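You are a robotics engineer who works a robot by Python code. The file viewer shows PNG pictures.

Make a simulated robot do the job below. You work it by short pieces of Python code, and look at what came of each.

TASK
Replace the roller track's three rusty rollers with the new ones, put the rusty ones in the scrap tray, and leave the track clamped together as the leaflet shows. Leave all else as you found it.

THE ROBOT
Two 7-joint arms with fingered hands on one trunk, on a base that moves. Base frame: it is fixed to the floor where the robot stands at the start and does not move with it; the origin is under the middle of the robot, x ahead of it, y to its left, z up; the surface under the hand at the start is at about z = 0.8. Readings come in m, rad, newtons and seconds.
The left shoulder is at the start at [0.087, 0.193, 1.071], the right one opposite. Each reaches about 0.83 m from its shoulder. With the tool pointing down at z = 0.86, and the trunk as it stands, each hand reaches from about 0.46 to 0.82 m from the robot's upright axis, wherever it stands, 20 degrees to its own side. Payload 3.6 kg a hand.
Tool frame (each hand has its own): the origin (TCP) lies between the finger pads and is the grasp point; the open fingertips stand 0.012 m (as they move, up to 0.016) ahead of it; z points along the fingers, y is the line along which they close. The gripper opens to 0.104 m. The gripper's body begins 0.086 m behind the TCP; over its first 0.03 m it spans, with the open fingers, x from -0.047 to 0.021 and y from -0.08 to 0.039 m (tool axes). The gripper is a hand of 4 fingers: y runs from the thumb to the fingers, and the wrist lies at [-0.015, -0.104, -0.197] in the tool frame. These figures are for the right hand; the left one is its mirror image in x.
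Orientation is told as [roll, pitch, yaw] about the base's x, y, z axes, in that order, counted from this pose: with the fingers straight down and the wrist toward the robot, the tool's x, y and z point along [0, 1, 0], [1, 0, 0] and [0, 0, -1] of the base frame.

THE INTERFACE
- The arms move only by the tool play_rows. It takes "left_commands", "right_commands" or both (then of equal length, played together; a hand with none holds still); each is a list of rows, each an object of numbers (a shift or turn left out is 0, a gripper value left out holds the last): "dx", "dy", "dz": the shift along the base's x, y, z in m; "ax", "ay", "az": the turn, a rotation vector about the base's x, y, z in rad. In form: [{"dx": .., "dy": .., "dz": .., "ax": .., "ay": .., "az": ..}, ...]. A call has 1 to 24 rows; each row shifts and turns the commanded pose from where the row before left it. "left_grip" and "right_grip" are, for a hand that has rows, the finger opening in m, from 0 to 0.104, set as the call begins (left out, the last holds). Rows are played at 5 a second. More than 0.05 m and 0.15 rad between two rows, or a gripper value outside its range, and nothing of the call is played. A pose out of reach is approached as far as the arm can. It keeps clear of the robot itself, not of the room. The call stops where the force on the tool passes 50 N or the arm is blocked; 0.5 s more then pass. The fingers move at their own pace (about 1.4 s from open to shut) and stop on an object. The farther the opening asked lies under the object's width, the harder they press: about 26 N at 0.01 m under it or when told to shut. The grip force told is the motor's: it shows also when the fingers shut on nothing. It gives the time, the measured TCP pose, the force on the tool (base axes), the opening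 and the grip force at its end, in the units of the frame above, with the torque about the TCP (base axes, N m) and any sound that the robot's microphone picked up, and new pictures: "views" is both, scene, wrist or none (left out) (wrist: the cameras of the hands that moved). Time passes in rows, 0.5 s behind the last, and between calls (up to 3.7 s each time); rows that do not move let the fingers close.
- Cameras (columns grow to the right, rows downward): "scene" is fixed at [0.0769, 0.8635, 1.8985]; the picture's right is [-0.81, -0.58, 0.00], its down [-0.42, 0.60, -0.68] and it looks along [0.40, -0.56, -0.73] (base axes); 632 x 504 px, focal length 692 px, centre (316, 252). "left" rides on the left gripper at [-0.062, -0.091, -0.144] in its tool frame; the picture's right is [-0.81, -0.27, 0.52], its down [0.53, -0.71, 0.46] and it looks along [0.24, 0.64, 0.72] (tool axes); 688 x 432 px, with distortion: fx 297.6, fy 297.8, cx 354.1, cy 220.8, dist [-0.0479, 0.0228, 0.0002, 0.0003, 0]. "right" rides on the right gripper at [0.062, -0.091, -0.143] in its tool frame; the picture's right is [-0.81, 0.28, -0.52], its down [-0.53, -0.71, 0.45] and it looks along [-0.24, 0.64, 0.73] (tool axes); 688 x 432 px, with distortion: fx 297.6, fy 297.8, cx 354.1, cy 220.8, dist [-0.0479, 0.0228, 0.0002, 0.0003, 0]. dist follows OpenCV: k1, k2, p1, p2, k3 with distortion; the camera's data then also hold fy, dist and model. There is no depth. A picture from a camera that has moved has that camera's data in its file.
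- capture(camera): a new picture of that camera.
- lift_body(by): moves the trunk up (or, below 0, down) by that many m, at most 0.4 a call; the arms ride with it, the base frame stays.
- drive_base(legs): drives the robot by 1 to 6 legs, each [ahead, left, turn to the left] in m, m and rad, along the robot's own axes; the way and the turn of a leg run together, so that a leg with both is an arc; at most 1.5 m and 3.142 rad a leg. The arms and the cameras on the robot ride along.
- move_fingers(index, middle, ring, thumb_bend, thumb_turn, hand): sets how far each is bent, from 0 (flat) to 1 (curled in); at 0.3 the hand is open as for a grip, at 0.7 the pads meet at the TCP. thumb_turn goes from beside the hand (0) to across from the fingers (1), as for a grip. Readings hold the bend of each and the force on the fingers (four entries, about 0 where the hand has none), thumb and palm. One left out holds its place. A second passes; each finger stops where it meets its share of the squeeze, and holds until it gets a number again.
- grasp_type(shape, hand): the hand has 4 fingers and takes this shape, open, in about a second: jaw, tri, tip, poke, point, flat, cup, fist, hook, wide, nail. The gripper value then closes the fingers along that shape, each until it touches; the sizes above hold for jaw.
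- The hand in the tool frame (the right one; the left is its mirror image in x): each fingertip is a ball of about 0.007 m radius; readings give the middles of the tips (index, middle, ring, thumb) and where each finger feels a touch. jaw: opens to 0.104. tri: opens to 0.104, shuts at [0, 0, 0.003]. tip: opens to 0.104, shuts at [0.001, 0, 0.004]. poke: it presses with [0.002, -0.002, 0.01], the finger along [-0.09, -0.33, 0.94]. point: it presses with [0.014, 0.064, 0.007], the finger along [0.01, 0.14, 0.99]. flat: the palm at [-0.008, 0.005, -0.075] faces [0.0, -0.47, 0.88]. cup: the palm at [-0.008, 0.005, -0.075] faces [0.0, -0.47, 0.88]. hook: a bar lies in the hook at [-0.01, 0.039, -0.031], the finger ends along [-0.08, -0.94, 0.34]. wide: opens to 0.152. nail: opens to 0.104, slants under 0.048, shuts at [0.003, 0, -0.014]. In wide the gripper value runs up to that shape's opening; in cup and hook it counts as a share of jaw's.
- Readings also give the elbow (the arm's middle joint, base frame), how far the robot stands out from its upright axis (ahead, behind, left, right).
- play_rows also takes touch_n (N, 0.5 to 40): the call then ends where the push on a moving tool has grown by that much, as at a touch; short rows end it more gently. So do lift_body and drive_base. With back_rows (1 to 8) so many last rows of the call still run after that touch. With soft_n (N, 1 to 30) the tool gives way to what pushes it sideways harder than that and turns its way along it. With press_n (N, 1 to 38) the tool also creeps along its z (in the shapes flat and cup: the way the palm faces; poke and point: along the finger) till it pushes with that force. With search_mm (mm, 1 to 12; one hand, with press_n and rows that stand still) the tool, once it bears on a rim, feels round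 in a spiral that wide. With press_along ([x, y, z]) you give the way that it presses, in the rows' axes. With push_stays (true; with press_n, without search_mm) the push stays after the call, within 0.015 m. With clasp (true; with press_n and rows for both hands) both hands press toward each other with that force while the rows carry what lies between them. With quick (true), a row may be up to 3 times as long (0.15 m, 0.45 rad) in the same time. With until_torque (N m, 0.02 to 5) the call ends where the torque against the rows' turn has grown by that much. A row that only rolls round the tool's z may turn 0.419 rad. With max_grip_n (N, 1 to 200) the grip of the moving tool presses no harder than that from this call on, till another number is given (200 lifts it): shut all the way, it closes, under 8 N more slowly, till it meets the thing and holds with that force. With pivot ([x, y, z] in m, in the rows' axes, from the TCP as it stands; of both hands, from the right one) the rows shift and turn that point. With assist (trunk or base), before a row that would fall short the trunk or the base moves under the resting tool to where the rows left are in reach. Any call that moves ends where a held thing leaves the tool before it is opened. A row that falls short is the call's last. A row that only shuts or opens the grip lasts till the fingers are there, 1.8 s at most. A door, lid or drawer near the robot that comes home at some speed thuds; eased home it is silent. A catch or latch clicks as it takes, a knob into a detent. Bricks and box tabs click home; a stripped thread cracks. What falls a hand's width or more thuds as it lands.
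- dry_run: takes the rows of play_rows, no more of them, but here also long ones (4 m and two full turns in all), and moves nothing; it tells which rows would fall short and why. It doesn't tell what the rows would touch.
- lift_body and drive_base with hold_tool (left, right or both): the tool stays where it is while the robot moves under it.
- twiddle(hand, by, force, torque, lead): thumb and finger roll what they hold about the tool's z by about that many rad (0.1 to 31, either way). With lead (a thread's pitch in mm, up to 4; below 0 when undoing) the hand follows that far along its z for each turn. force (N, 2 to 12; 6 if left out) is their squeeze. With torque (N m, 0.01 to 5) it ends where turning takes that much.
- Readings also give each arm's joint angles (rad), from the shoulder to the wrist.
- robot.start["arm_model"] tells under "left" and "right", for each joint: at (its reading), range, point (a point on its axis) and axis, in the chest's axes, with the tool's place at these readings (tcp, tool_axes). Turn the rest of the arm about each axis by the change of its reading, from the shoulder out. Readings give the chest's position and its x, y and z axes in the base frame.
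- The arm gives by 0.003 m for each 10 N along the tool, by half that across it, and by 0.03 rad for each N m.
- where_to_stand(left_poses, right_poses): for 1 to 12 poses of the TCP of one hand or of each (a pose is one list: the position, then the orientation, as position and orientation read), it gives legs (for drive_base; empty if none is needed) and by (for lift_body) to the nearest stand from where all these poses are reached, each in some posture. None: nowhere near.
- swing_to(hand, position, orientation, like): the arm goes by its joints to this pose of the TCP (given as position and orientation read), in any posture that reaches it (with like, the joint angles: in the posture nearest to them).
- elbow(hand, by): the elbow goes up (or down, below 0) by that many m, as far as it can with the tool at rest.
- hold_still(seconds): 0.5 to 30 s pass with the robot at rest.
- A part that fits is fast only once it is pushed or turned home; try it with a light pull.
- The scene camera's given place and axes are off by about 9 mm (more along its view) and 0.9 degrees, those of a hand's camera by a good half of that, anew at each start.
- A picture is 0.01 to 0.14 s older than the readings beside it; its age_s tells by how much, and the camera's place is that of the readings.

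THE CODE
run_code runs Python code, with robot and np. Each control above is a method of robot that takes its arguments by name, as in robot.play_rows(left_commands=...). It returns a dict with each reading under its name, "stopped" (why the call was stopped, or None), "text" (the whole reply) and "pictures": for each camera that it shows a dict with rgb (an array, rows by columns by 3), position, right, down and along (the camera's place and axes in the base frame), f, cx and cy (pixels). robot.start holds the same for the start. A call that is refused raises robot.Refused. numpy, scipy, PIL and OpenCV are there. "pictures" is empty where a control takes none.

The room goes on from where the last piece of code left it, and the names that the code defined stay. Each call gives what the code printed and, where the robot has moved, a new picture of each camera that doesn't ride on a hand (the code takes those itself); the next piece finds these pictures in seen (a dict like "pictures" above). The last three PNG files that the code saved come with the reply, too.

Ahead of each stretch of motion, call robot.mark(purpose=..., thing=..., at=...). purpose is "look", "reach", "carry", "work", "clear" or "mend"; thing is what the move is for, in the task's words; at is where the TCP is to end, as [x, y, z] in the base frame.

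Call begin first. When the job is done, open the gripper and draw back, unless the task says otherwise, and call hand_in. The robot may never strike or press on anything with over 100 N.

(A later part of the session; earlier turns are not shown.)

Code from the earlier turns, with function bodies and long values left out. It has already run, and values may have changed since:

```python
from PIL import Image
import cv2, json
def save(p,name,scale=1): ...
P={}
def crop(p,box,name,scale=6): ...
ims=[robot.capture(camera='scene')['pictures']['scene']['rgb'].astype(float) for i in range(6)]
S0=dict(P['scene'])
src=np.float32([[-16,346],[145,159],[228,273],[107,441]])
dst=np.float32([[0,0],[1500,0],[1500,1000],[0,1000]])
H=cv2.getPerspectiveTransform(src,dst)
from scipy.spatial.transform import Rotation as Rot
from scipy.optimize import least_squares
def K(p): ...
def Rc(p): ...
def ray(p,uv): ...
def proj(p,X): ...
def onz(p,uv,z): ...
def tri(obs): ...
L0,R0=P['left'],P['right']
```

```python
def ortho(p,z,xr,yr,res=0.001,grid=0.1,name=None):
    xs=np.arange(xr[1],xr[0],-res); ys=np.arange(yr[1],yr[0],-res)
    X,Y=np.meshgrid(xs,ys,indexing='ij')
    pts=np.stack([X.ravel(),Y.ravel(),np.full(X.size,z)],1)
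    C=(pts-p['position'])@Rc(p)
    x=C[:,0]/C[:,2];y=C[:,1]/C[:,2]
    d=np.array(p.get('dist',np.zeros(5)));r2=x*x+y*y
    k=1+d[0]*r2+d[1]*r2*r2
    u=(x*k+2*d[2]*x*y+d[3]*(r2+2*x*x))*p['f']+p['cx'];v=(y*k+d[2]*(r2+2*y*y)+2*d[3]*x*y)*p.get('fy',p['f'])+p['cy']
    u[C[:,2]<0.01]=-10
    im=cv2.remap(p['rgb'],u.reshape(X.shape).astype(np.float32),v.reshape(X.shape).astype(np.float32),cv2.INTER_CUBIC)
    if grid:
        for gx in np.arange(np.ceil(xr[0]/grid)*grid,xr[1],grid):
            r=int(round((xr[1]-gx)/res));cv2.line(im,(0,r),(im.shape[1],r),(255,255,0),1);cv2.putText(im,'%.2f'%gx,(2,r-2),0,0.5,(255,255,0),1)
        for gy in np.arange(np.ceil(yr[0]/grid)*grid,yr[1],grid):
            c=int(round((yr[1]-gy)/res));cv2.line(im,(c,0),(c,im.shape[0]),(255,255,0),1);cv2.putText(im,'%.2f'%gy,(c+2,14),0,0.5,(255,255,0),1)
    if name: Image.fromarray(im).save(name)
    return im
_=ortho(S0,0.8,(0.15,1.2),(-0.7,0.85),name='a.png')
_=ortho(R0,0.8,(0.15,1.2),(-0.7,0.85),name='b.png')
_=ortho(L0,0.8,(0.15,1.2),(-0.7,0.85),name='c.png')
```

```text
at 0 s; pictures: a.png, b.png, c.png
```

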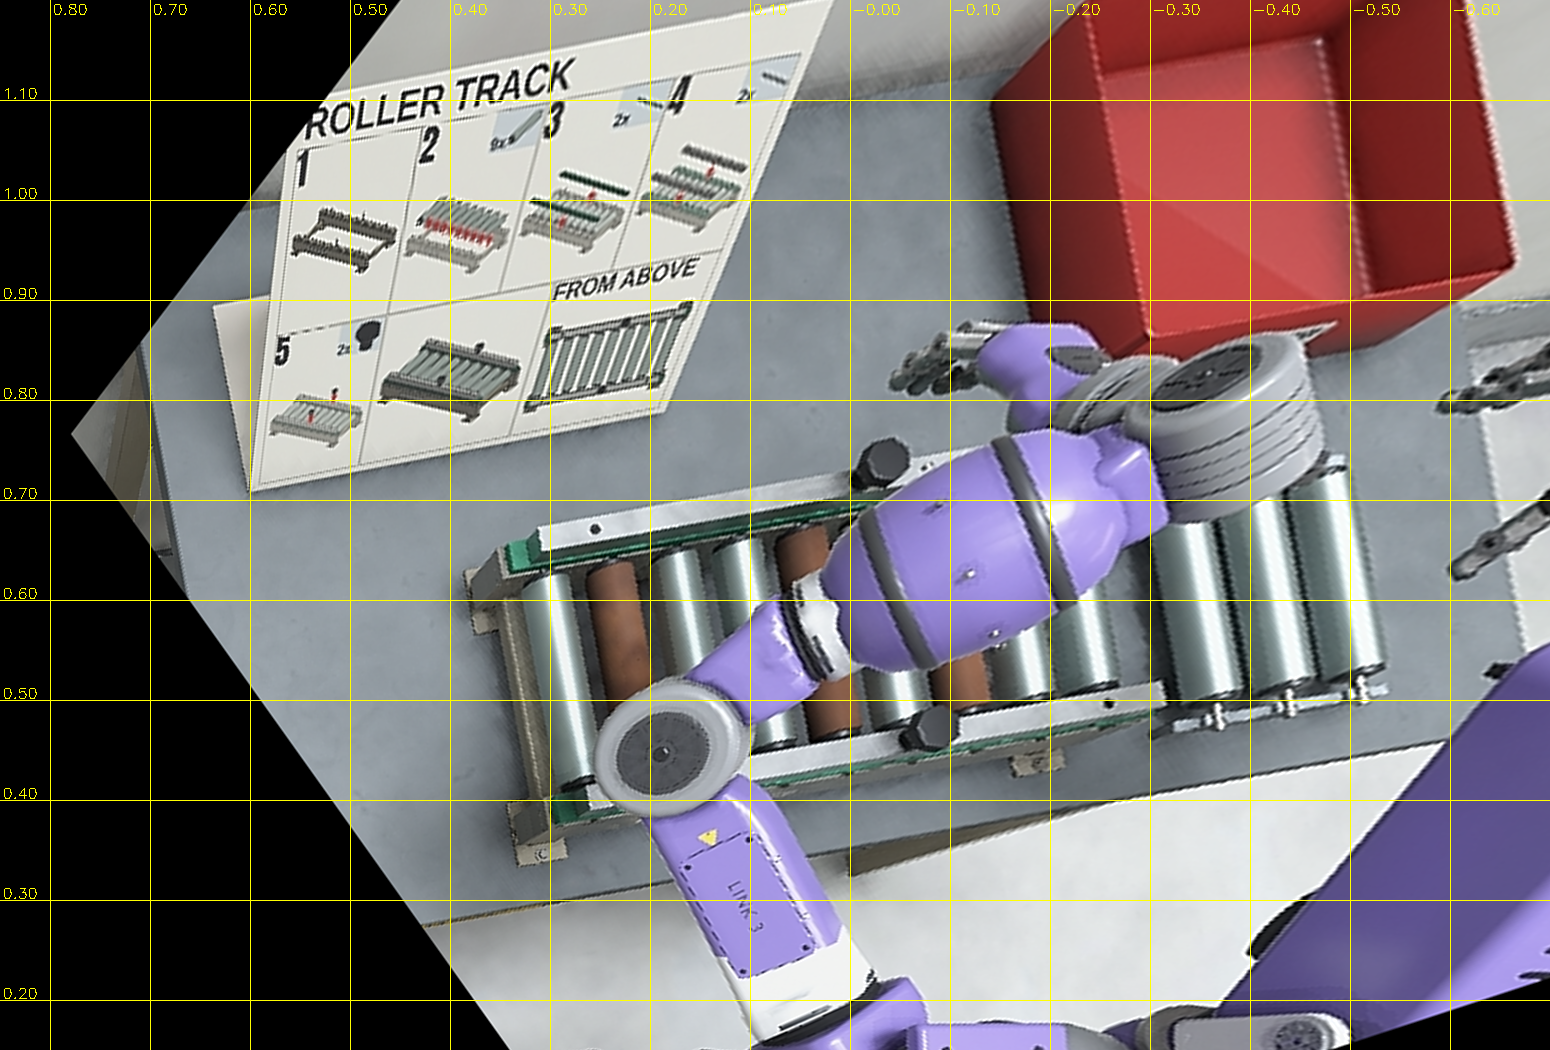

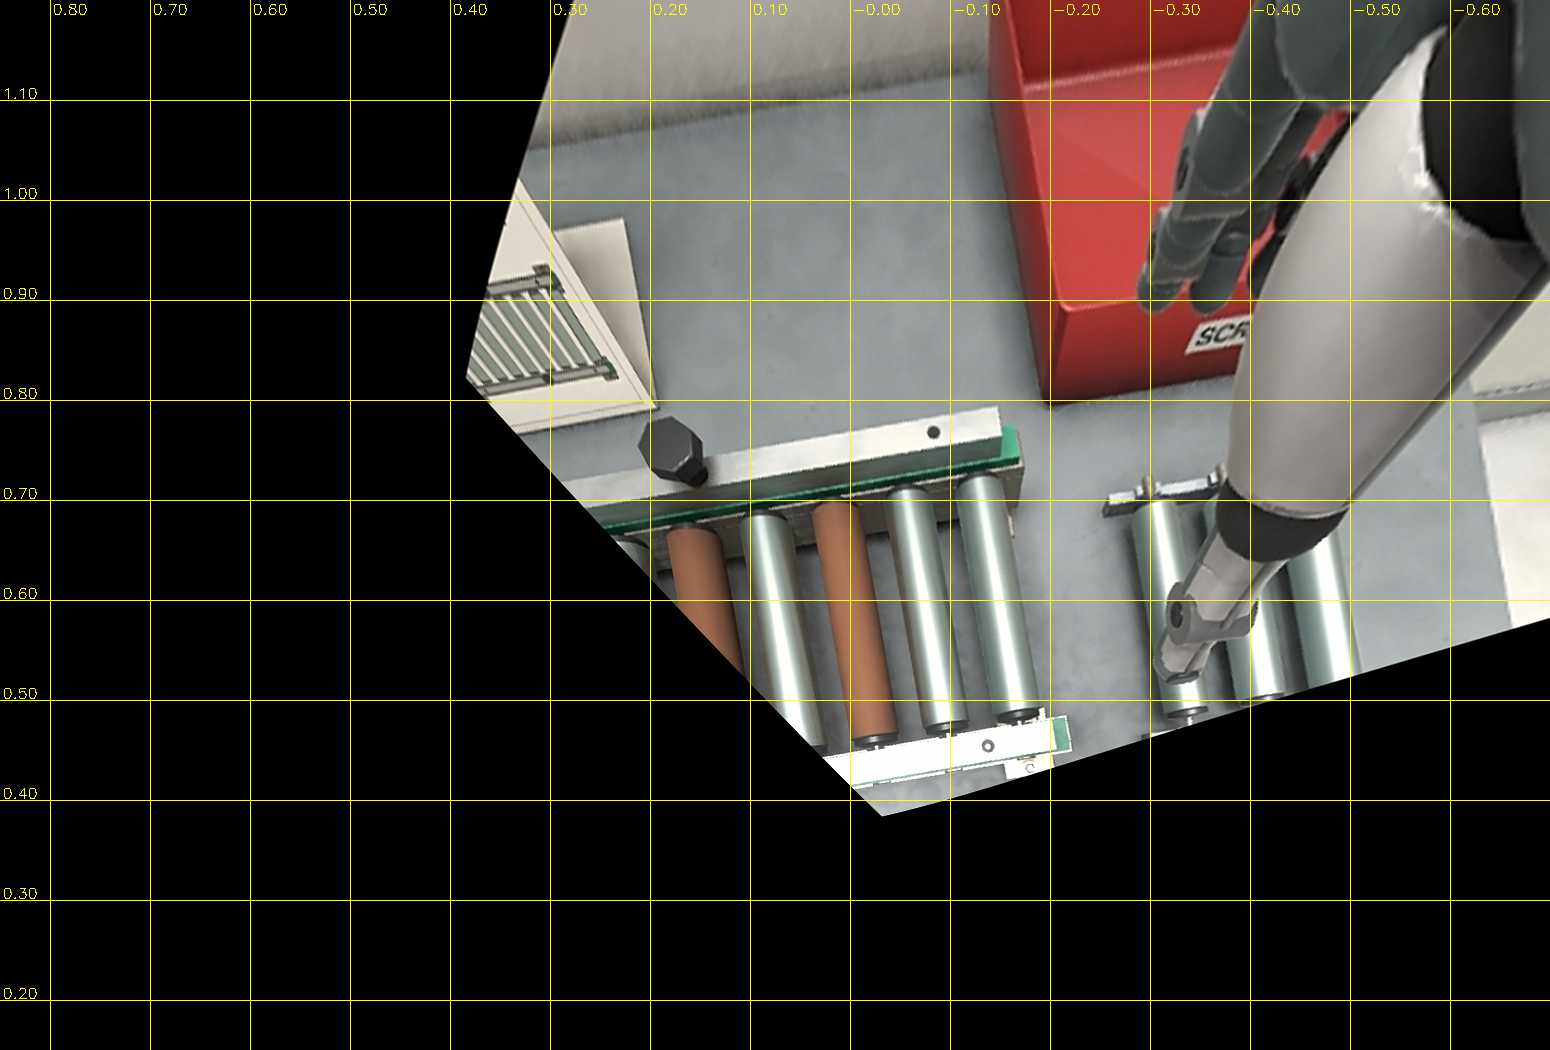

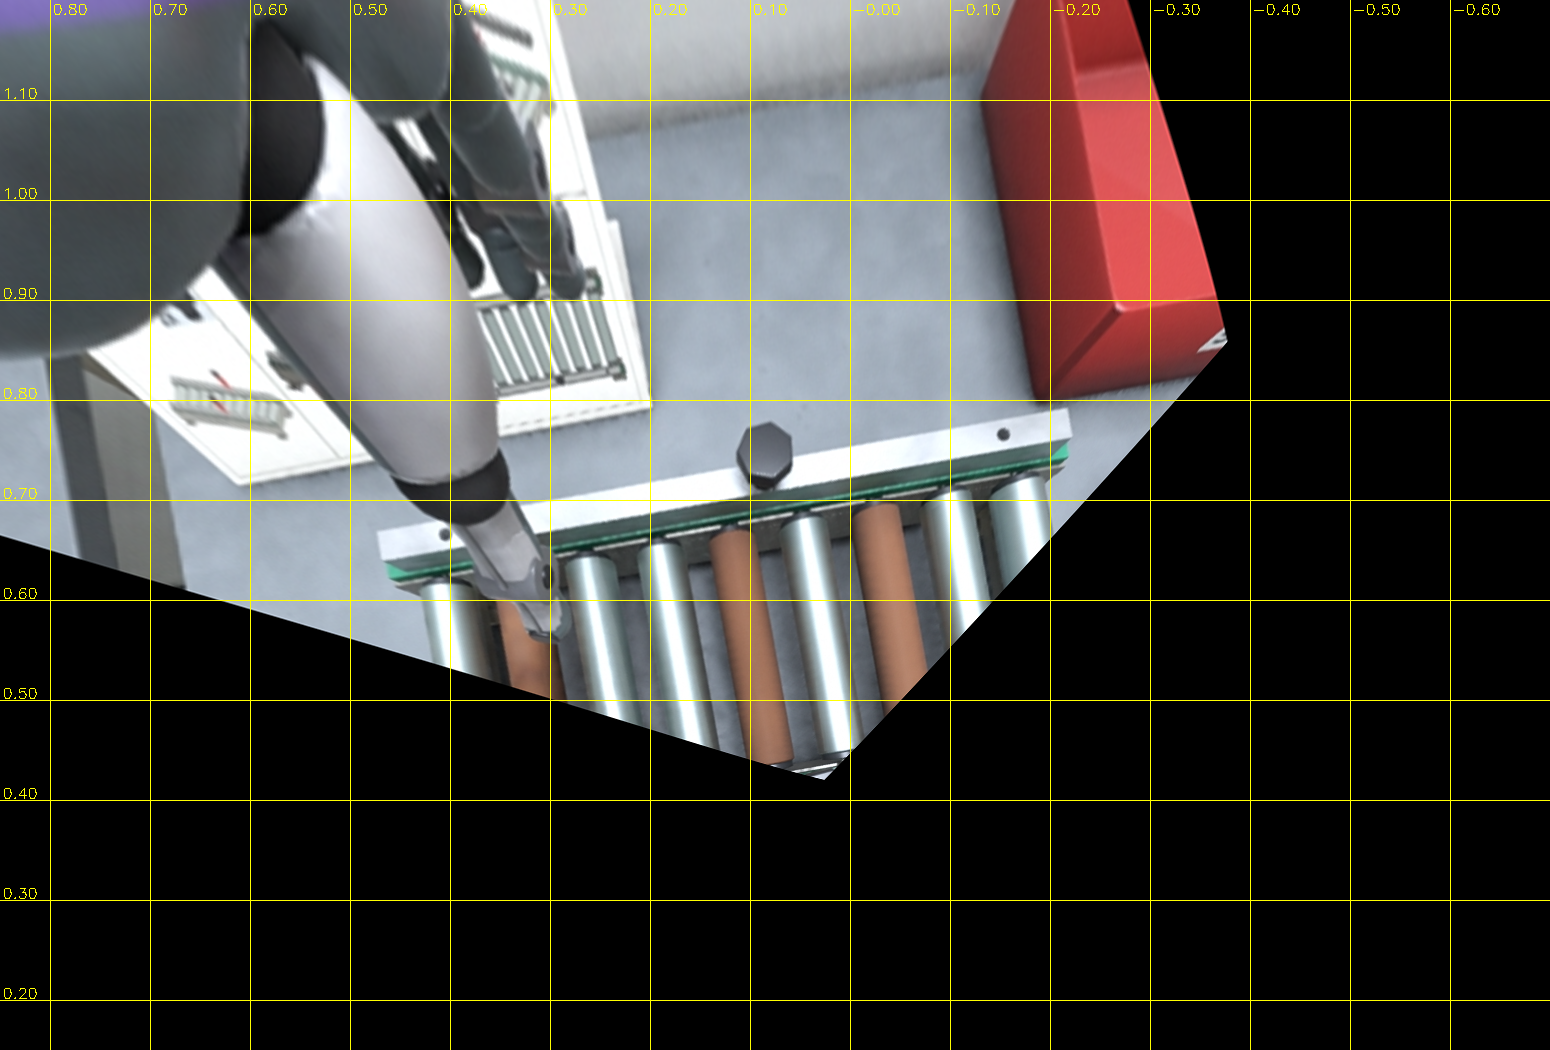

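```python
from PIL import ImageDraw
def cap(c,n=4):
    ps=[robot.capture(camera=c)['pictures'][c] for i in range(n)]
    p=dict(ps[-1]); p['rgb']=np.mean([q['rgb'].astype(float) for q in ps],0).round().astype(np.uint8); p['cam']=c
    return p
L0=cap('left');R0=cap('right');S0['cam']='scene'
def tile(p,c,h=20,scale=10,marks=None,gain=None):
    x0,y0=int(c[0]-h),int(c[1]-h)
    im=Image.fromarray(p['rgb']).crop((x0,y0,x0+2*h,y0+2*h))
    if gain:
        a=np.array(im)/255.; im=Image.fromarray((255*a**gain).astype(np.uint8))
    im=im.resize((2*h*scale,2*h*scale),Image.BICUBIC); d=ImageDraw.Draw(im)
    st=10 if h<=40 else 20
    for x in range((x0//st+1)*st,x0+2*h,st):
        d.line([((x-x0)*scale,0),((x-x0)*scale,8)],fill=(255,255,0)); d.text(((x-x0)*scale+2,8),str(x),fill=(255,0,255))
        for y in range((y0//st+1)*st,y0+2*h,st):
            X,Y=(x-x0)*scale,(y-y0)*scale; d.ellipse([X-1,Y-1,X+1,Y+1],fill=(255,255,0))
    for y in range((y0//st+1)*st,y0+2*h,st):
        d.line([(0,(y-y0)*scale),(8,(y-y0)*scale)],fill=(255,255,0)); d.text((10,(y-y0)*scale-4),str(y),fill=(255,0,255))
    if marks is not None:
        for m in np.atleast_2d(marks):
            X,Y=(m[0]-x0)*scale,(m[1]-y0)*scale; d.line([(X-5,Y),(X+5,Y)],fill=(255,0,0)); d.line([(X,Y-5),(X,Y+5)],fill=(255,0,0))
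    return im
def sheet(ts,name,nc=4):
    w=max(t.width for t in ts);h=max(t.height for t in ts);nr=(len(ts)+nc-1)//nc
    im=Image.new('RGB',(w*min(nc,len(ts)),h*nr))
    for i,t in enumerate(ts): im.paste(t,((i%nc)*w,(i//nc)*h))
    im.save(name)
sheet([tile(S0,c) for c in [(240,345),(250,320),(308,224),(422,262),(455,205),(362,398),(415,90),(467,108),(285,195),(370,425),(458,238),(238,376)]],'a.png')
sheet([tile(L0,c) for c in [(454,215),(585,122),(625,100),(313,345),(296,370),(592,90),(387,230),(232,355),(336,205),(378,378),(455,45),(345,185)]],'b.png')
sheet([tile(R0,c) for c in [(101,105),(254,192),(285,212),(167,390),(228,402),(320,212),(116,88),(190,420),(372,205),(322,385),(340,275),(170,42)]],'c.png')
```

```text
at 0 s; pictures: a.png, b.png, c.png
```

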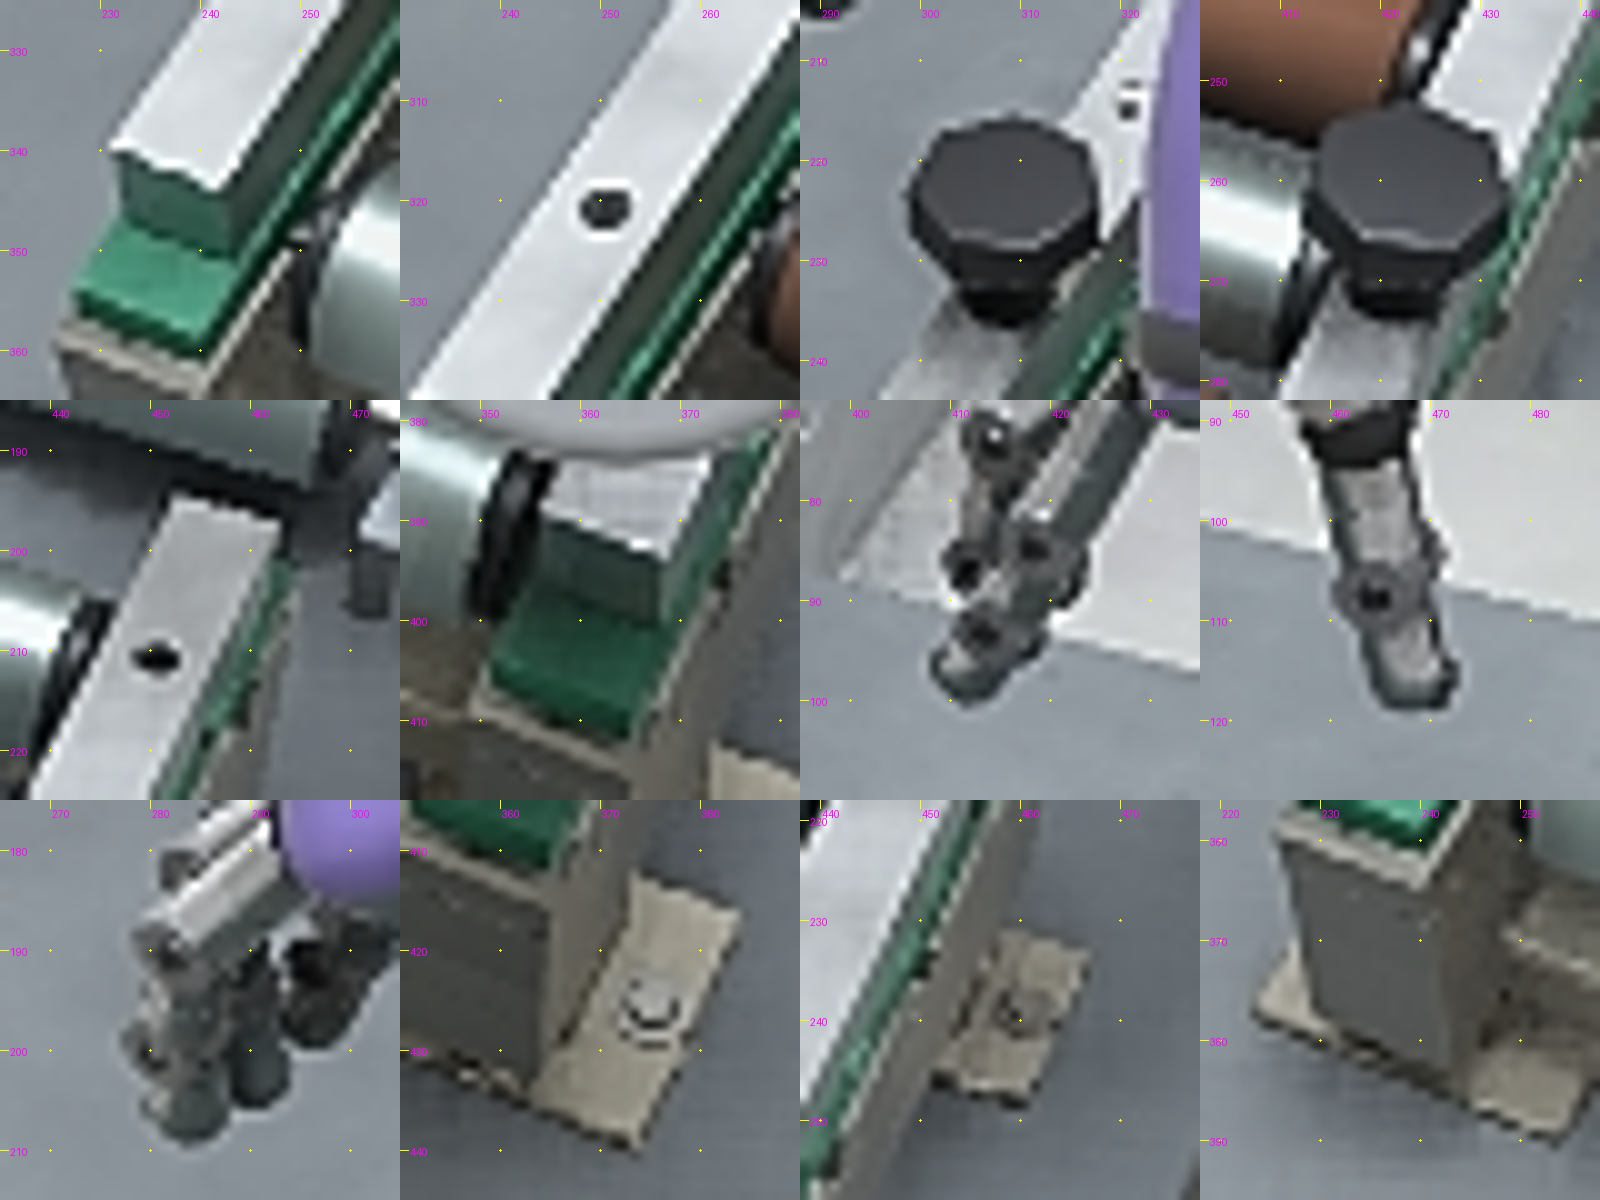

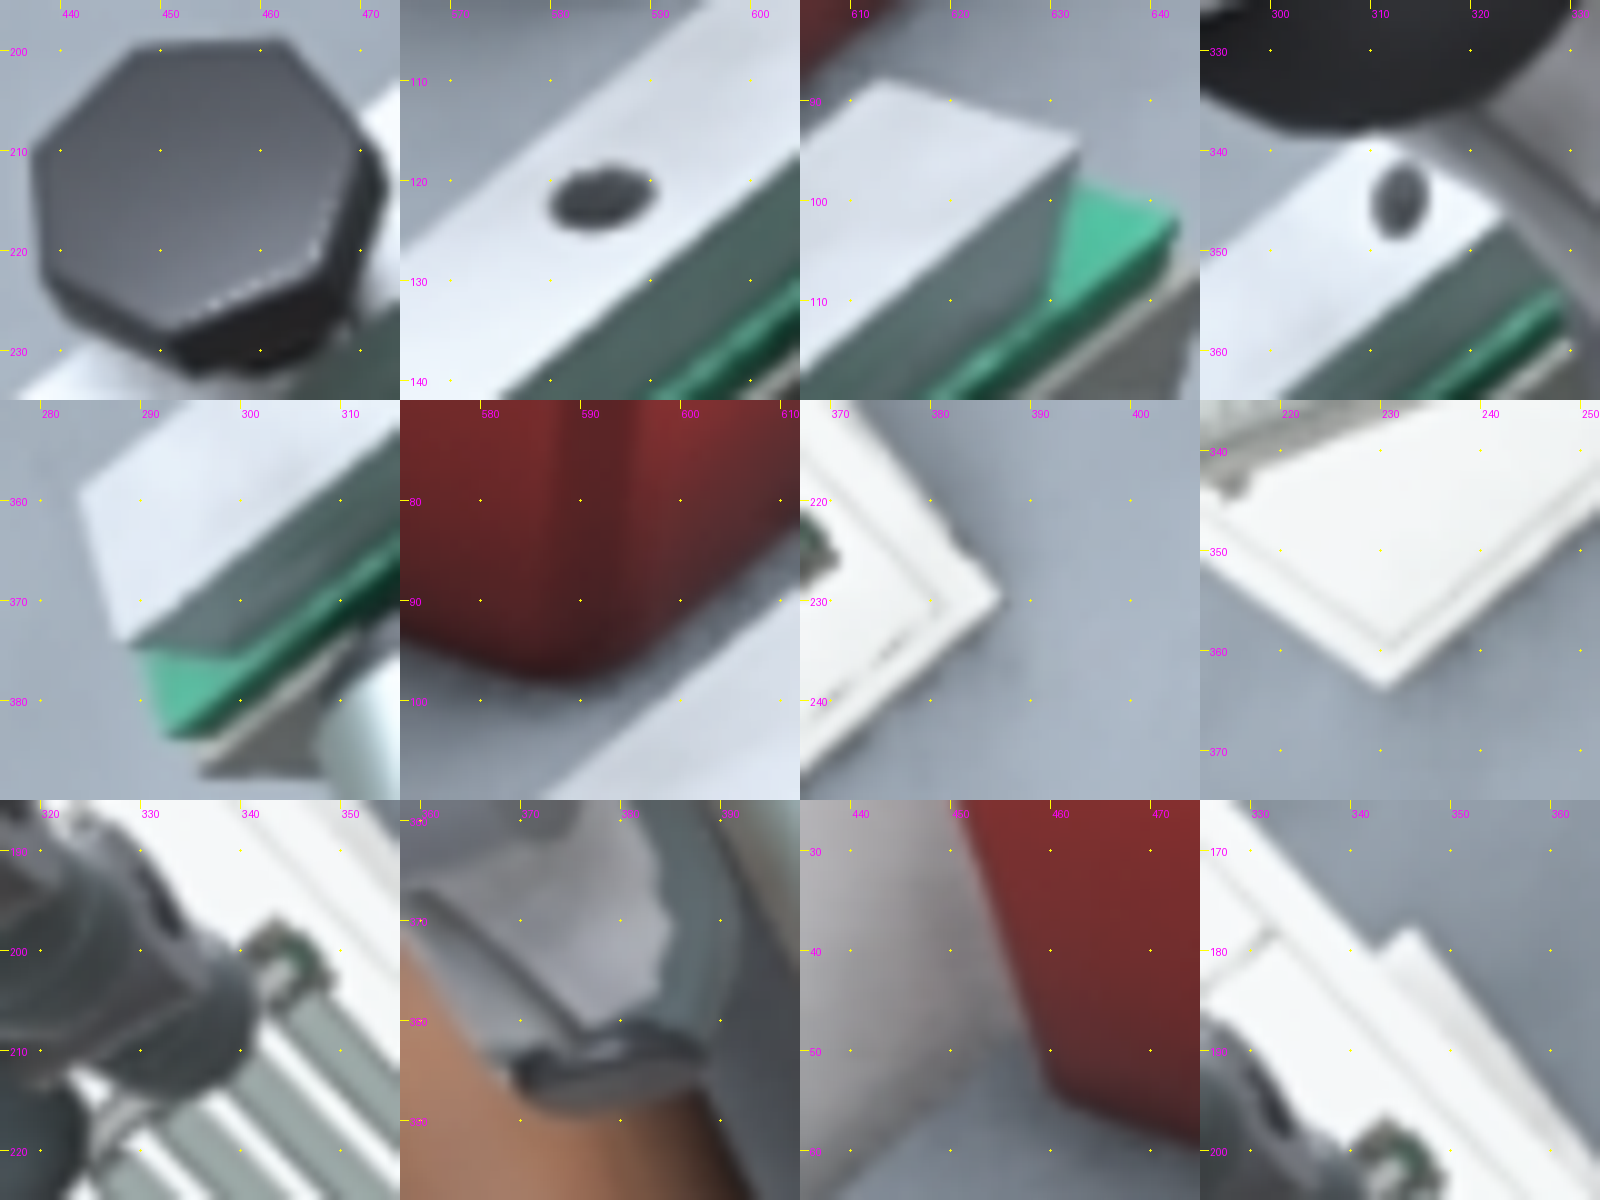

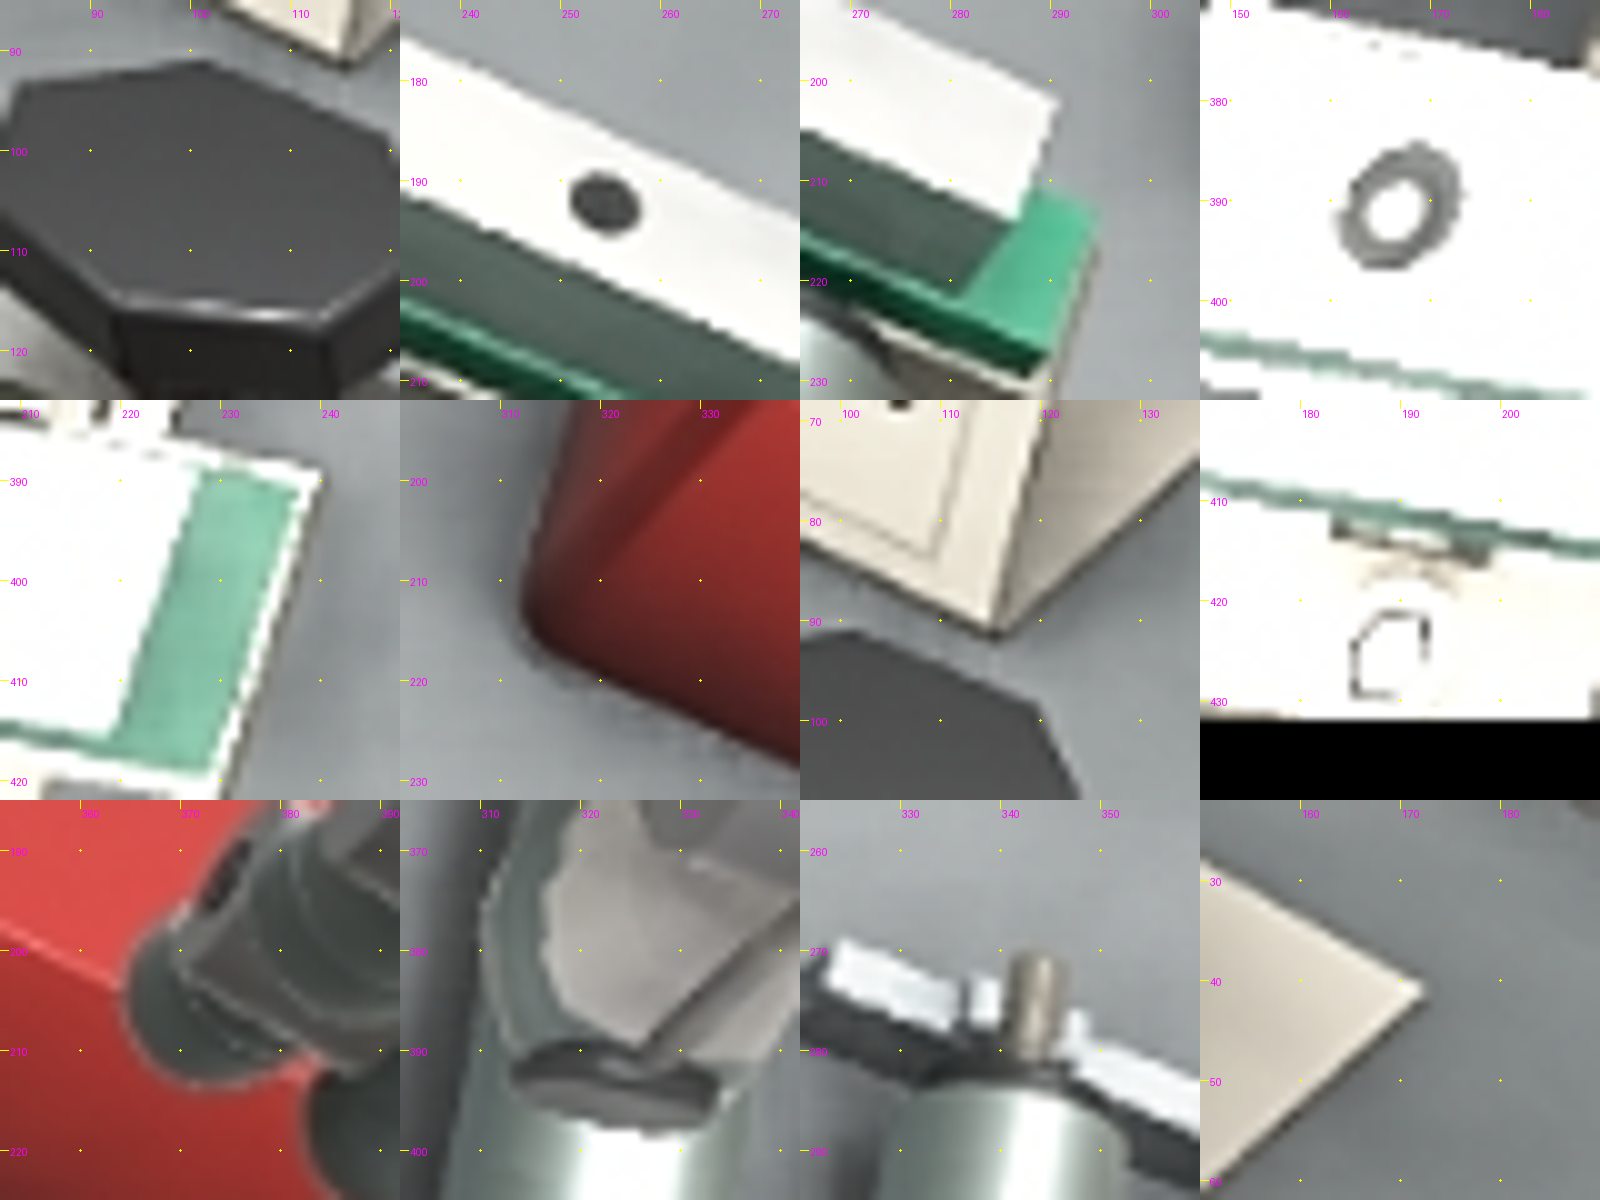

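```python
PR={ # name:(init,sigma)
'x0':(0.53,0.05),'y0':(0.09,0.05),'th':(0.19,0.1),'W':(0.125,0.02),'zb':(0.91,0.03),'bw':(0.012,0.005),'bh':(0.018,0.01),'bl':(0.26,0.03),
'vh':(0.21,0.03),'vk':(-0.03,0.02),'zk':(0.94,0.03),'gl':(0.27,0.03),'gw':(0.014,0.005),'gh':(0.006,0.004),'zt':(0.8,0.01)}
for c,(st,sr) in {'scene':(0.006,0.010),'left':(0.0035,0.006),'right':(0.0035,0.006)}.items():
    for i in range(3): PR[f'{c}_t{i}']=(0,st); PR[f'{c}_r{i}']=(0,sr)
Q={k:v[0] for k,v in PR.items()}
def TW(u,v,z,q=None):
    q=q or Q; c,s=np.cos(q['th']),np.sin(q['th']); return np.array([q['x0']+c*u-s*v,q['y0']+s*u+c*v,z])
def WT(X,q=None):
    q=q or Q; c,s=np.cos(q['th']),np.sin(q['th']); dx,dy=X[0]-q['x0'],X[1]-q['y0']; return np.array([c*dx+s*dy,-s*dx+c*dy,X[2]])
def cor(p,q=None):
    q=q or Q; c=p['cam']; R=Rc(p); U,_,Vt=np.linalg.svd(R); R=U@Vt
    R2=R@Rot.from_rotvec([q[f'{c}_r{i}'] for i in range(3)]).as_matrix()
    o=dict(p); o['position']=np.array(p['position'])+R@np.array([q[f'{c}_t{i}'] for i in range(3)])
    o['right'],o['down'],o['along']=R2.T; return o
RB=np.array([[0,1,0],[1,0,0],[0,0,-1.]]).T
def toolR(o): return Rot.from_euler('xyz',o).as_matrix()@RB
OBS=[]
def ob(p,fn,uv,s=0.5,name=''): OBS.append((p,fn,np.array(uv,float),s,name))
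def free(name,X):
    for i in range(3):
        if f'{name}{i}' not in PR: PR[f'{name}{i}']=(X[i],0.2); Q[f'{name}{i}']=X[i]
    return lambda q:np.array([q[f'{name}{i}'] for i in range(3)])
# side: +1 far, -1 near ; end: +1 left, -1 right
hole=lambda sd,e:(lambda q:TW(sd*q['W'],e*q['vh'],q['zb'],q))
knob=lambda sd:(lambda q:TW(sd*q['W'],q['vk'],q['zk'],q))
bc=lambda sd,e,w,lo=0:(lambda q:TW(sd*q['W']+w*q['bw'],e*q['bl'],q['zb']-lo*q['bh'],q))
gc=lambda sd,e,w,lo=0:(lambda q:TW(sd*q['W']+w*q['gw'],e*q['gl'],q['zb']-q['bh']-lo*q['gh'],q))
ob(S0,hole(1,1),(250.5,320.8));ob(S0,hole(-1,-1),(450.6,210.8));ob(S0,knob(1),(308.2,222.3));ob(S0,knob(-1),(422.3,259.6))
ob(S0,bc(1,1,1),(231,339.8));ob(S0,bc(1,1,-1),(242,344.2));ob(S0,bc(1,1,-1,1),(243,351.3),0.8)
ob(S0,bc(-1,-1,1),(452.3,194.6));ob(S0,bc(-1,-1,-1),(463.2,197.2));ob(S0,bc(-1,1,-1),(368.5,394))
ob(S0,gc(1,1,1),(227.2,354),0.8);ob(S0,gc(1,1,-1),(240,359),0.8);ob(S0,gc(-1,1,-1),(365,409),0.8);ob(S0,gc(-1,1,1),(350.7,403.3),0.8);ob(S0,gc(-1,1,-1,1),(365,412.5),0.8)
ob(L0,knob(1),(453.2,212.8));ob(L0,hole(1,-1),(585.2,121.9),0.3);ob(L0,hole(1,1),(313,345),0.3)
ob(L0,bc(1,-1,1),(613,87.5));ob(L0,bc(1,-1,-1),(633.3,93.8));ob(L0,bc(1,-1,-1,1),(630,110.3),0.8);ob(L0,gc(1,-1,-1),(643,102),0.8)
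ob(L0,bc(1,1,1),(283.7,359));ob(L0,bc(1,1,-1),(287.7,374.3));ob(L0,gc(1,1,-1),(292.5,383.5),0.8)
ob(R0,knob(1),(102,104.2));ob(R0,hole(1,-1),(254.5,192.4),0.3);ob(R0,hole(-1,-1),(167,390.5),0.3)
ob(R0,bc(1,-1,1),(291,202));ob(R0,bc(1,-1,-1),(286.8,214.2));ob(R0,bc(1,-1,-1,1),(281.3,222),0.8);ob(R0,gc(1,-1,-1),(289.8,226.7));ob(R0,gc(1,-1,1),(295,213));ob(R0,gc(1,-1,-1,1),(288,230),0.8)
ob(R0,gc(-1,-1,1),(238,390.7));ob(R0,gc(-1,-1,-1),(228.7,419.3));ob(R0,bc(-1,-1,-1),(219,416),0.8)
f=free('leafA',[0.786,0.19,0.802]);ob(S0,f,(228,274),0.7);ob(L0,f,(387.3,229.7));ob(R0,f,(115.5,91.3))
f=free('leafB',[0.71,0.6,0.802]);ob(S0,f,(107.3,440.8),0.7);ob(L0,f,(230.3,364))
f=free('leafC',[0.98,0.22,0.802]);ob(L0,f,(346.2,177.3),0.7);ob(R0,f,(172.8,41))
f=free('boltNR',[0.43,-0.18,0.806]);ob(S0,f,(459.8,238.2),0.8);ob(R0,f,(189,425.3),0.8)
st=robot.start
def tipW(r,h,i): return np.array(r[h+'_position'])+toolR(r[h+'_orientation'])@np.array(r[h+'_fingertips'][i])
const=lambda X:(lambda q:X)
for p,h,i,uv,s in [(S0,'right',0,(412,96.3),1.2),(S0,'right',3,(467.5,115),1.2),(S0,'left',2,(283.8,205),1.2),(S0,'left',1,(290.5,202),1.2),(S0,'left',0,(296.5,196),1.2),(L0,'left',0,(333,206),2),(R0,'right',0,(373.3,204.8),2)]:
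    print(h,i,proj(p,tipW(st,h,i)),uv); ob(p,const(tipW(st,h,i)),uv,s,'tip')
def fit(verbose=True):
    ks=list(PR)
    def res(x):
        q=dict(zip(ks,x)); r=[(q[k]-PR[k][0])/PR[k][1] for k in ks]; cc={}
        for p,fn,uv,s,n in OBS:
            if id(p) not in cc: cc[id(p)]=cor(p,q)
            r+=list((proj(cc[id(p)],fn(q))-uv)/s)
        return np.array(r)
    sol=least_squares(res,[Q[k] for k in ks],x_scale=[min(PR[k][1],0.01) for k in ks],loss='soft_l1',f_scale=2)
    Q.update(dict(zip(ks,sol.x))); sd=np.sqrt(np.diag(np.linalg.inv(sol.jac.T@sol.jac)))
    if verbose:
        print(' '.join(f'{k}={Q[k]:.4f}({s*1000:.1f})' for k,s in zip(ks,sd)))
        for p,fn,uv,s,n in OBS:
            e=proj(cor(p),fn(Q))-uv
            if np.abs(e).max()>1.6*s: print(p['cam'],n,uv,e)
fit()
```

```text
right 0 [415.2291  99.6736] (412, 96.3)
right 3 [470.386  118.7812] (467.5, 115)
left 2 [284.9202 207.1875] (283.8, 205)
left 1 [290.8964 203.496 ] (290.5, 202)
left 0 [297.4731 197.7645] (296.5, 196)
left 0 [338.8455 208.2525] (333, 206)
right 0 [367.5969 208.406 ] (373.3, 204.8)
x0=0.5268(1.3) y0=0.0946(1.1) th=0.1715(3.0) W=0.1181(0.5) zb=0.9136(1.9) bw=0.0110(0.2) bh=0.0239(0.6) bl=0.2605(1.0) vh=0.2104(0.8) vk=-0.0297(0.5) zk=0.9449(1.8) gl=0.2751(1.0) gw=0.0128(0.2) gh=0.0093(1.7) zt=0.8000(10.0) scene_t0=0.0010(3.8) scene_r0=-0.0026(3.0) scene_t1=0.0007(3.8) scene_r1=-0.0003(3.0) scene_t2=-0.0028(4.4) scene_r2=0.0113(2.9) left_t0=0.0042(1.4) left_r0=0.0015(3.6) left_t1=0.0022(1.4) left_r1=0.0038(3.5) left_t2=-0.0076(1.9) left_r2=0.0044(2.4) right_t0=-0.0030(1.4) right_r0=-0.0017(3.5) right_t1=0.0020(1.3) right_r1=-0.0054(3.5) right_t2=0.0004(1.8) right_r2=-0.0001(3.1) leafA0=0.7835(2.2) leafA1=0.1911(1.5) leafA2=0.8020(2.9) leafB0=0.7078(2.8) leafB1=0.6049(2.5) leafB2=0.8027(3.1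) leafC0=0.9698(5.7) leafC1=0.2244(3.3) leafC2=0.8024(5.3) boltNR0=0.4285(1.6) boltNR1=-0.1767(2.1) boltNR2=0.8057(3.9)
at 0 s; pictures: none, as the robot has not moved
```

```python
AM=robot.start['arm_model']
def fk(h,qj):
    m=AM[h]; R=np.eye(3); t=np.zeros(3); pts=[]
    for i in range(7):
        a=np.array(m['axis'][i]);a=a/np.linalg.norm(a);p=np.array(m['point'][i])
        pts.append(R@p+t)
        Ri=Rot.from_rotvec(a*(qj[i]-m['at'][i])).as_matrix()
        t=R@(p-Ri@p)+t; R=R@Ri
    return R@np.array(m['tcp'])+t,R@np.array(m['tool_axes']).T,pts
def chest(r): return np.array(r['chest position']),np.array(r['chest axes']).T
def ik(h,X,Rw,ch,q0=None,w=0.002):
    m=AM[h]; lo,hi=np.array(m['range']).T; q0=np.clip(m['at'] if q0 is None else q0,lo+0.01,hi-0.01)
    Xc=ch[1].T@(np.array(X)-ch[0]); Rcq=ch[1].T@Rw
    def res(q):
        p,R,_=fk(h,q); return np.r_[p-Xc,0.3*Rot.from_matrix(R@Rcq.T).as_rotvec(),w*(q-q0)]
    s=least_squares(res,q0,bounds=(lo,hi)); e=res(s.x)
    return s.x,np.linalg.norm(e[:3]),np.linalg.norm(e[3:6])/0.3
ch=chest(st); th=Q['th']
print('robot in track frame',WT([0,0,0]))
for nm,uv in [('edge1',(380,504)),('edge2',(525,147)),('edge3',(455,305)),('leftedge',(0,440)),('leftedge2',(100,500)),('footNL',(384,416)),('footNL2',(374,439.5)),('footFL',(223,377)),('footFL2',(253.5,390)),('trayFL',(218,143))]:
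    print(nm,WT(onz(cor(S0),uv,0.8)))
for n in 'ABC': print(n,WT(free('leaf'+n,None)(Q)))
print('leaf top',WT(tri([(cor(S0),(145,159)),(cor(L0),(266.5,98))])[0]))
print('tray',[WT(onz(cor(S0),uv,0.89)) for uv in [(213.5,110),(276,45),(382,70.5),(329,143.5)]])
print(WT(tri([(cor(S0),(329,143.5)),(cor(L0),(594,45)),(cor(R0),(336,189))])[0]),WT(tri([(cor(S0),(213.5,110)),(cor(L0),(448,14)),(cor(R0),(359,91))])[0]))
for h,u,v,z,yaw in [('left',.118,-.03,.935,0),('right',-.118,-.03,.935,0),('left',-.118,-.03,.935,0),('left',-.118,.21,.885,0),('right',-.118,-.21,.885,0),('left',-.118,.21,.96,0),('right',-.118,-.21,.96,0),('left',.118,.21,.885,0),('right',.118,-.21,.885,0),('left',.225,.3,.812,0),('right',.25,-.12,.812,0),('left',.2,.21,.812,0),('right',.2,-.21,.812,0),('right',0,-.12,.875,1.57),('right',0,0,.875,1.57),('right',0,.18,.875,1.57),('right',0,-.5,.83,1.57),('right',0,-.5,.83,-1.57),('right',.36,-.42,.83,1.57),('right',.33,-.42,.83,0.5)]:
    qj,e,er=ik(h,TW(u,v,z),toolR([0,0,th+yaw]),ch); print(h,u,v,z,yaw,'err %.3f %.3f'%(e,er),np.round(qj,2))
```

```text
robot in track frame [-0.5352 -0.0033  0.    ]
edge1 [-0.2023  0.3754  0.8   ]
edge2 [-0.1951 -0.6321  0.8   ]
edge3 [-0.1884 -0.0708  0.8   ]
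leftedge [0.438  0.5485 0.8   ]
leftedge2 [0.2139 0.562  0.8   ]
footNL [-0.15    0.2238  0.8   ]
footNL2 [-0.1509  0.2736  0.8   ]
footFL [0.1509 0.2741 0.8   ]
footFL2 [0.086  0.2747 0.8   ]
trayFL [ 0.5166 -0.3239  0.8   ]
A [0.2694 0.0513 0.802 ]
B [0.2654 0.472  0.8027]
C [0.4587 0.0523 0.8024]
leaf top [0.4189 0.0531 1.0625]
tray [array([ 0.5256, -0.3369,  0.89  ]), array([ 0.5249, -0.6699,  0.89  ]), array([ 0.2123, -0.6726,  0.89  ]), array([ 0.212 , -0.3353,  0.89  ])]
[ 0.2091 -0.3285  0.8951] [ 0.5192 -0.3275  0.8968]
left 0.118 -0.03 0.935 0 err 0.000 0.000 [ 1.91  0.39 -0.98  1.53  0.69 -1.72  0.99]
right -0.118 -0.03 0.935 0 err 0.000 0.000 [ 1.98  0.25 -1.18  2.24 -2.2   2.01 -1.63]
left -0.118 -0.03 0.935 0 err 0.000 0.000 [ 2.17  0.51 -1.31  2.39  1.13 -2.01  1.87]
left -0.118 0.21 0.885 0 err 0.027 0.063 [ 1.69  1.61 -1.01  2.51  1.13 -1.32  1.13]
right -0.118 -0.21 0.885 0 err 0.000 0.000 [ 1.7   0.94 -1.    2.44 -2.22  1.64 -2.02]
left -0.118 0.21 0.96 0 err 0.014 0.035 [ 1.87  1.56 -0.83  2.51  1.39 -1.56  1.1 ]
right -0.118 -0.21 0.96 0 err 0.000 0.000 [ 1.88  0.88 -0.88  2.39 -1.99  1.79 -2.03]
left 0.118 0.21 0.885 0 err 0.000 0.000 [ 1.61  0.99 -0.76  1.73  0.89 -1.44  0.69]
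right 0.118 -0.21 0.885 0 err 0.000 0.000 [ 1.9   0.47 -1.09  1.4  -2.27  1.35 -2.5 ]
left 0.225 0.3 0.812 0 err 0.000 0.000 [ 1.69  0.79 -0.77  0.96  0.93 -1.08  0.19]
right 0.25 -0.12 0.812 0 err 0.024 0.047 [ 2.02 -0.2  -1.14  0.2  -2.22  0.84 -2.86]
left 0.2 0.21 0.812 0 err 0.000 0.000 [ 1.64  0.77 -0.84  1.26  0.8  -1.19  0.51]
right 0.2 -0.21 0.812 0 err 0.000 0.000 [ 1.91  0.18 -1.13  0.73 -2.25  1.02 -2.78]
right 0 -0.12 0.875 1.57 err 0.031 0.173 [ 2.7   0.26 -2.57  1.44 -2.86 -0.79 -1.82]
right 0 0 0.875 1.57 err 0.058 0.322 [ 2.75  0.15 -2.37  1.9  -1.57  0.07 -3.  ]
right 0 0.18 0.875 1.57 err 0.053 0.280 [ 2.41 -0.11 -1.88  1.51 -1.57  0.56 -3.  ]
right 0 -0.5 0.83 1.57 err 0.032 0.289 [ 2.02  0.59 -2.57  0.03 -2.86 -1.81 -2.22]
right 0 -0.5 0.83 -1.57 err 0.000 0.000 [ 1.79  0.8  -1.08  1.35 -2.52  1.85 -1.42]
right 0.36 -0.42 0.83 1.57 err 0.201 0.549 [ 2.13  0.27 -2.57  0.17 -2.86 -1.15 -2.09]
right 0.33 -0.42 0.83 0.5 err 0.128 0.463 [ 2.22  0.43 -2.07  0.8  -1.57  0.4  -3.  ]
at 0 s; pictures: none, as the robot has not moved
```

```python
import time
def pose(u,v,z,yaw=0): return [float(x) for x in list(TW(u,v,z))+[0,0,th+yaw]]
def wts(L=None,R=None):
    kw={}
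    if L: kw['left_poses']=[pose(*p) for p in L]
    if R: kw['right_poses']=[pose(*p) for p in R]
    r=robot.where_to_stand(**kw); print({k:v for k,v in r.items() if k not in('pictures',)} if r else r)
wts([(-.118,.21,.885),(-.118,.21,.96),(.118,.21,.885),(.225,.31,.812),(.118,-.03,.94)],[(-.118,-.21,.885),(-.118,-.21,.96),(.118,-.21,.885),(.255,-.11,.812),(-.118,-.03,.94)])
wts([(.225,.31,.812)],[(.255,-.11,.812)])
wts(None,[(0,.18,.875,1.57),(0,-.12,.875,1.57),(0,-.5,.83,1.57),(.365,-.42,.83,1.57)])
wts(None,[(0,.18,.875,1.57),(0,-.12,.875,1.57),(0,-.5,.83,1.57),(.3,-.5,.83,0),(.4,-.5,.83,0)])
wts(None,[(0,0,.875,1.57),(0,-.12,.875,1.57),(0,-.5,.83,1.57),(.3,-.5,.83,0),(.36,-.5,.83,0)])
def chest_at(u,v,hd,c0=ch):
    b=TW(u,v,0);R=Rot.from_euler('z',th+hd).as_matrix(); return b+R@c0[0],R@c0[1]
for ub in (-.535,-.55,-.565):
  c=chest_at(ub,0.02,0); print(ub)
  for h,u,v,z,yaw in [('left',.118,-.03,.945,0),('right',-.118,-.03,.945,0),('left',-.118,.21,.885,0),('right',-.118,-.21,.885,0),('left',-.118,.21,.96,0),('left',.225,.31,.812,0.07),('right',.255,-.11,.812,0.07),('right',.255,-.11,.95,0.07)]:
    qj,e,er=ik(h,TW(u,v,z),toolR([0,0,th+yaw]),c); print('  ',h,u,v,z,'err %.3f %.3f'%(e,er),np.round(qj,2))
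```

```text
{'stopped': None, 'text': 'legs: None\nby: None', 'legs': None, 'by': None}
{'stopped': None, 'text': 'legs: [[0.15, 0.075, 0.0]]\nby: 0.0', 'legs': [[0.15, 0.075, 0.0]], 'by': 0.0}
{'stopped': None, 'text': 'legs: [[0.3, -0.3, 0.0], [0.0, 0.0, 1.047]]\nby: 0.1', 'legs': [[0.3, -0.3, 0.0], [0.0, 0.0, 1.047]], 'by': 0.1}
{'stopped': None, 'text': 'legs: [[0.225, -0.075, 0.0], [0.0, 0.0, 0.262]]\nby: 0.0', 'legs': [[0.225, -0.075, 0.0], [0.0, 0.0, 0.262]], 'by': 0.0}
{'stopped': None, 'text': 'legs: [[0.3, -0.15, 0.0]]\nby: 0.0', 'legs': [[0.3, -0.15, 0.0]], 'by': 0.0}
-0.535
   left 0.118 -0.03 0.945 err 0.000 0.000 [ 2.01  0.07 -1.06  1.26  0.68 -1.63  0.94]
   right -0.118 -0.03 0.945 err 0.000 0.000 [ 2.04  0.55 -1.14  2.41 -2.06  2.01 -1.53]
   left -0.118 0.21 0.885 err 0.011 0.024 [ 1.45  1.06 -0.7   2.51  0.94 -1.74  1.13]
   right -0.118 -0.21 0.885 err 0.007 0.016 [ 1.74  1.36 -1.05  2.51 -2.11  1.42 -2.01]
   left -0.118 0.21 0.96 err 0.000 0.000 [ 1.69  1.   -0.61  2.51  1.18 -1.92  1.16]
   left 0.225 0.31 0.812 err 0.000 0.000 [ 1.84  0.47 -0.89  0.74  0.84 -1.05  0.23]
   right 0.255 -0.11 0.812 err 0.001 0.002 [ 2.01  0.04 -1.07  0.25 -2.17  0.89 -3.  ]
   right 0.255 -0.11 0.95 err 0.002 0.006 [ 2.25  0.05 -1.22  0.26 -1.98  1.1  -3.  ]
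-0.55
   left 0.118 -0.03 0.945 err 0.000 0.000 [ 2.03  0.04 -1.06  1.17  0.68 -1.59  0.9 ]
   right -0.118 -0.03 0.945 err 0.000 0.000 [ 2.    0.54 -1.11  2.36 -2.1   2.01 -1.6 ]
   left -0.118 0.21 0.885 err 0.000 0.001 [ 1.52  1.09 -0.79  2.51  0.93 -1.69  1.16]
   right -0.118 -0.21 0.885 err 0.000 0.000 [ 1.74  1.34 -1.05  2.5  -2.13  1.43 -2.  ]
   left -0.118 0.21 0.96 err 0.000 0.000 [ 1.69  0.98 -0.62  2.46  1.15 -1.91  1.12]
   left 0.225 0.31 0.812 err 0.000 0.000 [ 1.91  0.37 -0.88  0.51  0.86 -0.98  0.13]
   right 0.255 -0.11 0.812 err 0.012 0.024 [ 2.04  0.03 -1.27  0.21 -1.98  0.84 -3.  ]
   right 0.255 -0.11 0.95 err 0.012 0.029 [ 2.27  0.04 -1.42  0.23 -1.79  1.04 -3.  ]
-0.565
   left 0.118 -0.03 0.945 err 0.000 0.000 [ 2.05  0.01 -1.06  1.07  0.68 -1.54  0.86]
   right -0.118 -0.03 0.945 err 0.000 0.000 [ 1.96  0.53 -1.08  2.32 -2.15  2.01 -1.67]
   left -0.118 0.21 0.885 err 0.000 0.000 [ 1.52  1.06 -0.79  2.46  0.91 -1.68  1.12]
   right -0.118 -0.21 0.885 err 0.000 0.000 [ 1.72  1.3  -1.03  2.44 -2.14  1.43 -2.03]
   left -0.118 0.21 0.96 err 0.000 0.000 [ 1.69  0.96 -0.64  2.41  1.11 -1.9   1.09]
   left 0.225 0.31 0.812 err 0.005 0.011 [ 2.    0.25 -0.87  0.21  0.91 -0.88 -0.02]
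   right 0.255 -0.11 0.812 err 0.023 0.046 [ 2.04  0.03 -1.28  0.2  -1.97  0.81 -3.  ]
   right 0.255 -0.11 0.95 err 0.022 0.051 [ 2.27  0.04 -1.47  0.22 -1.74  1.   -3.  ]
at 0 s; pictures: scene
```

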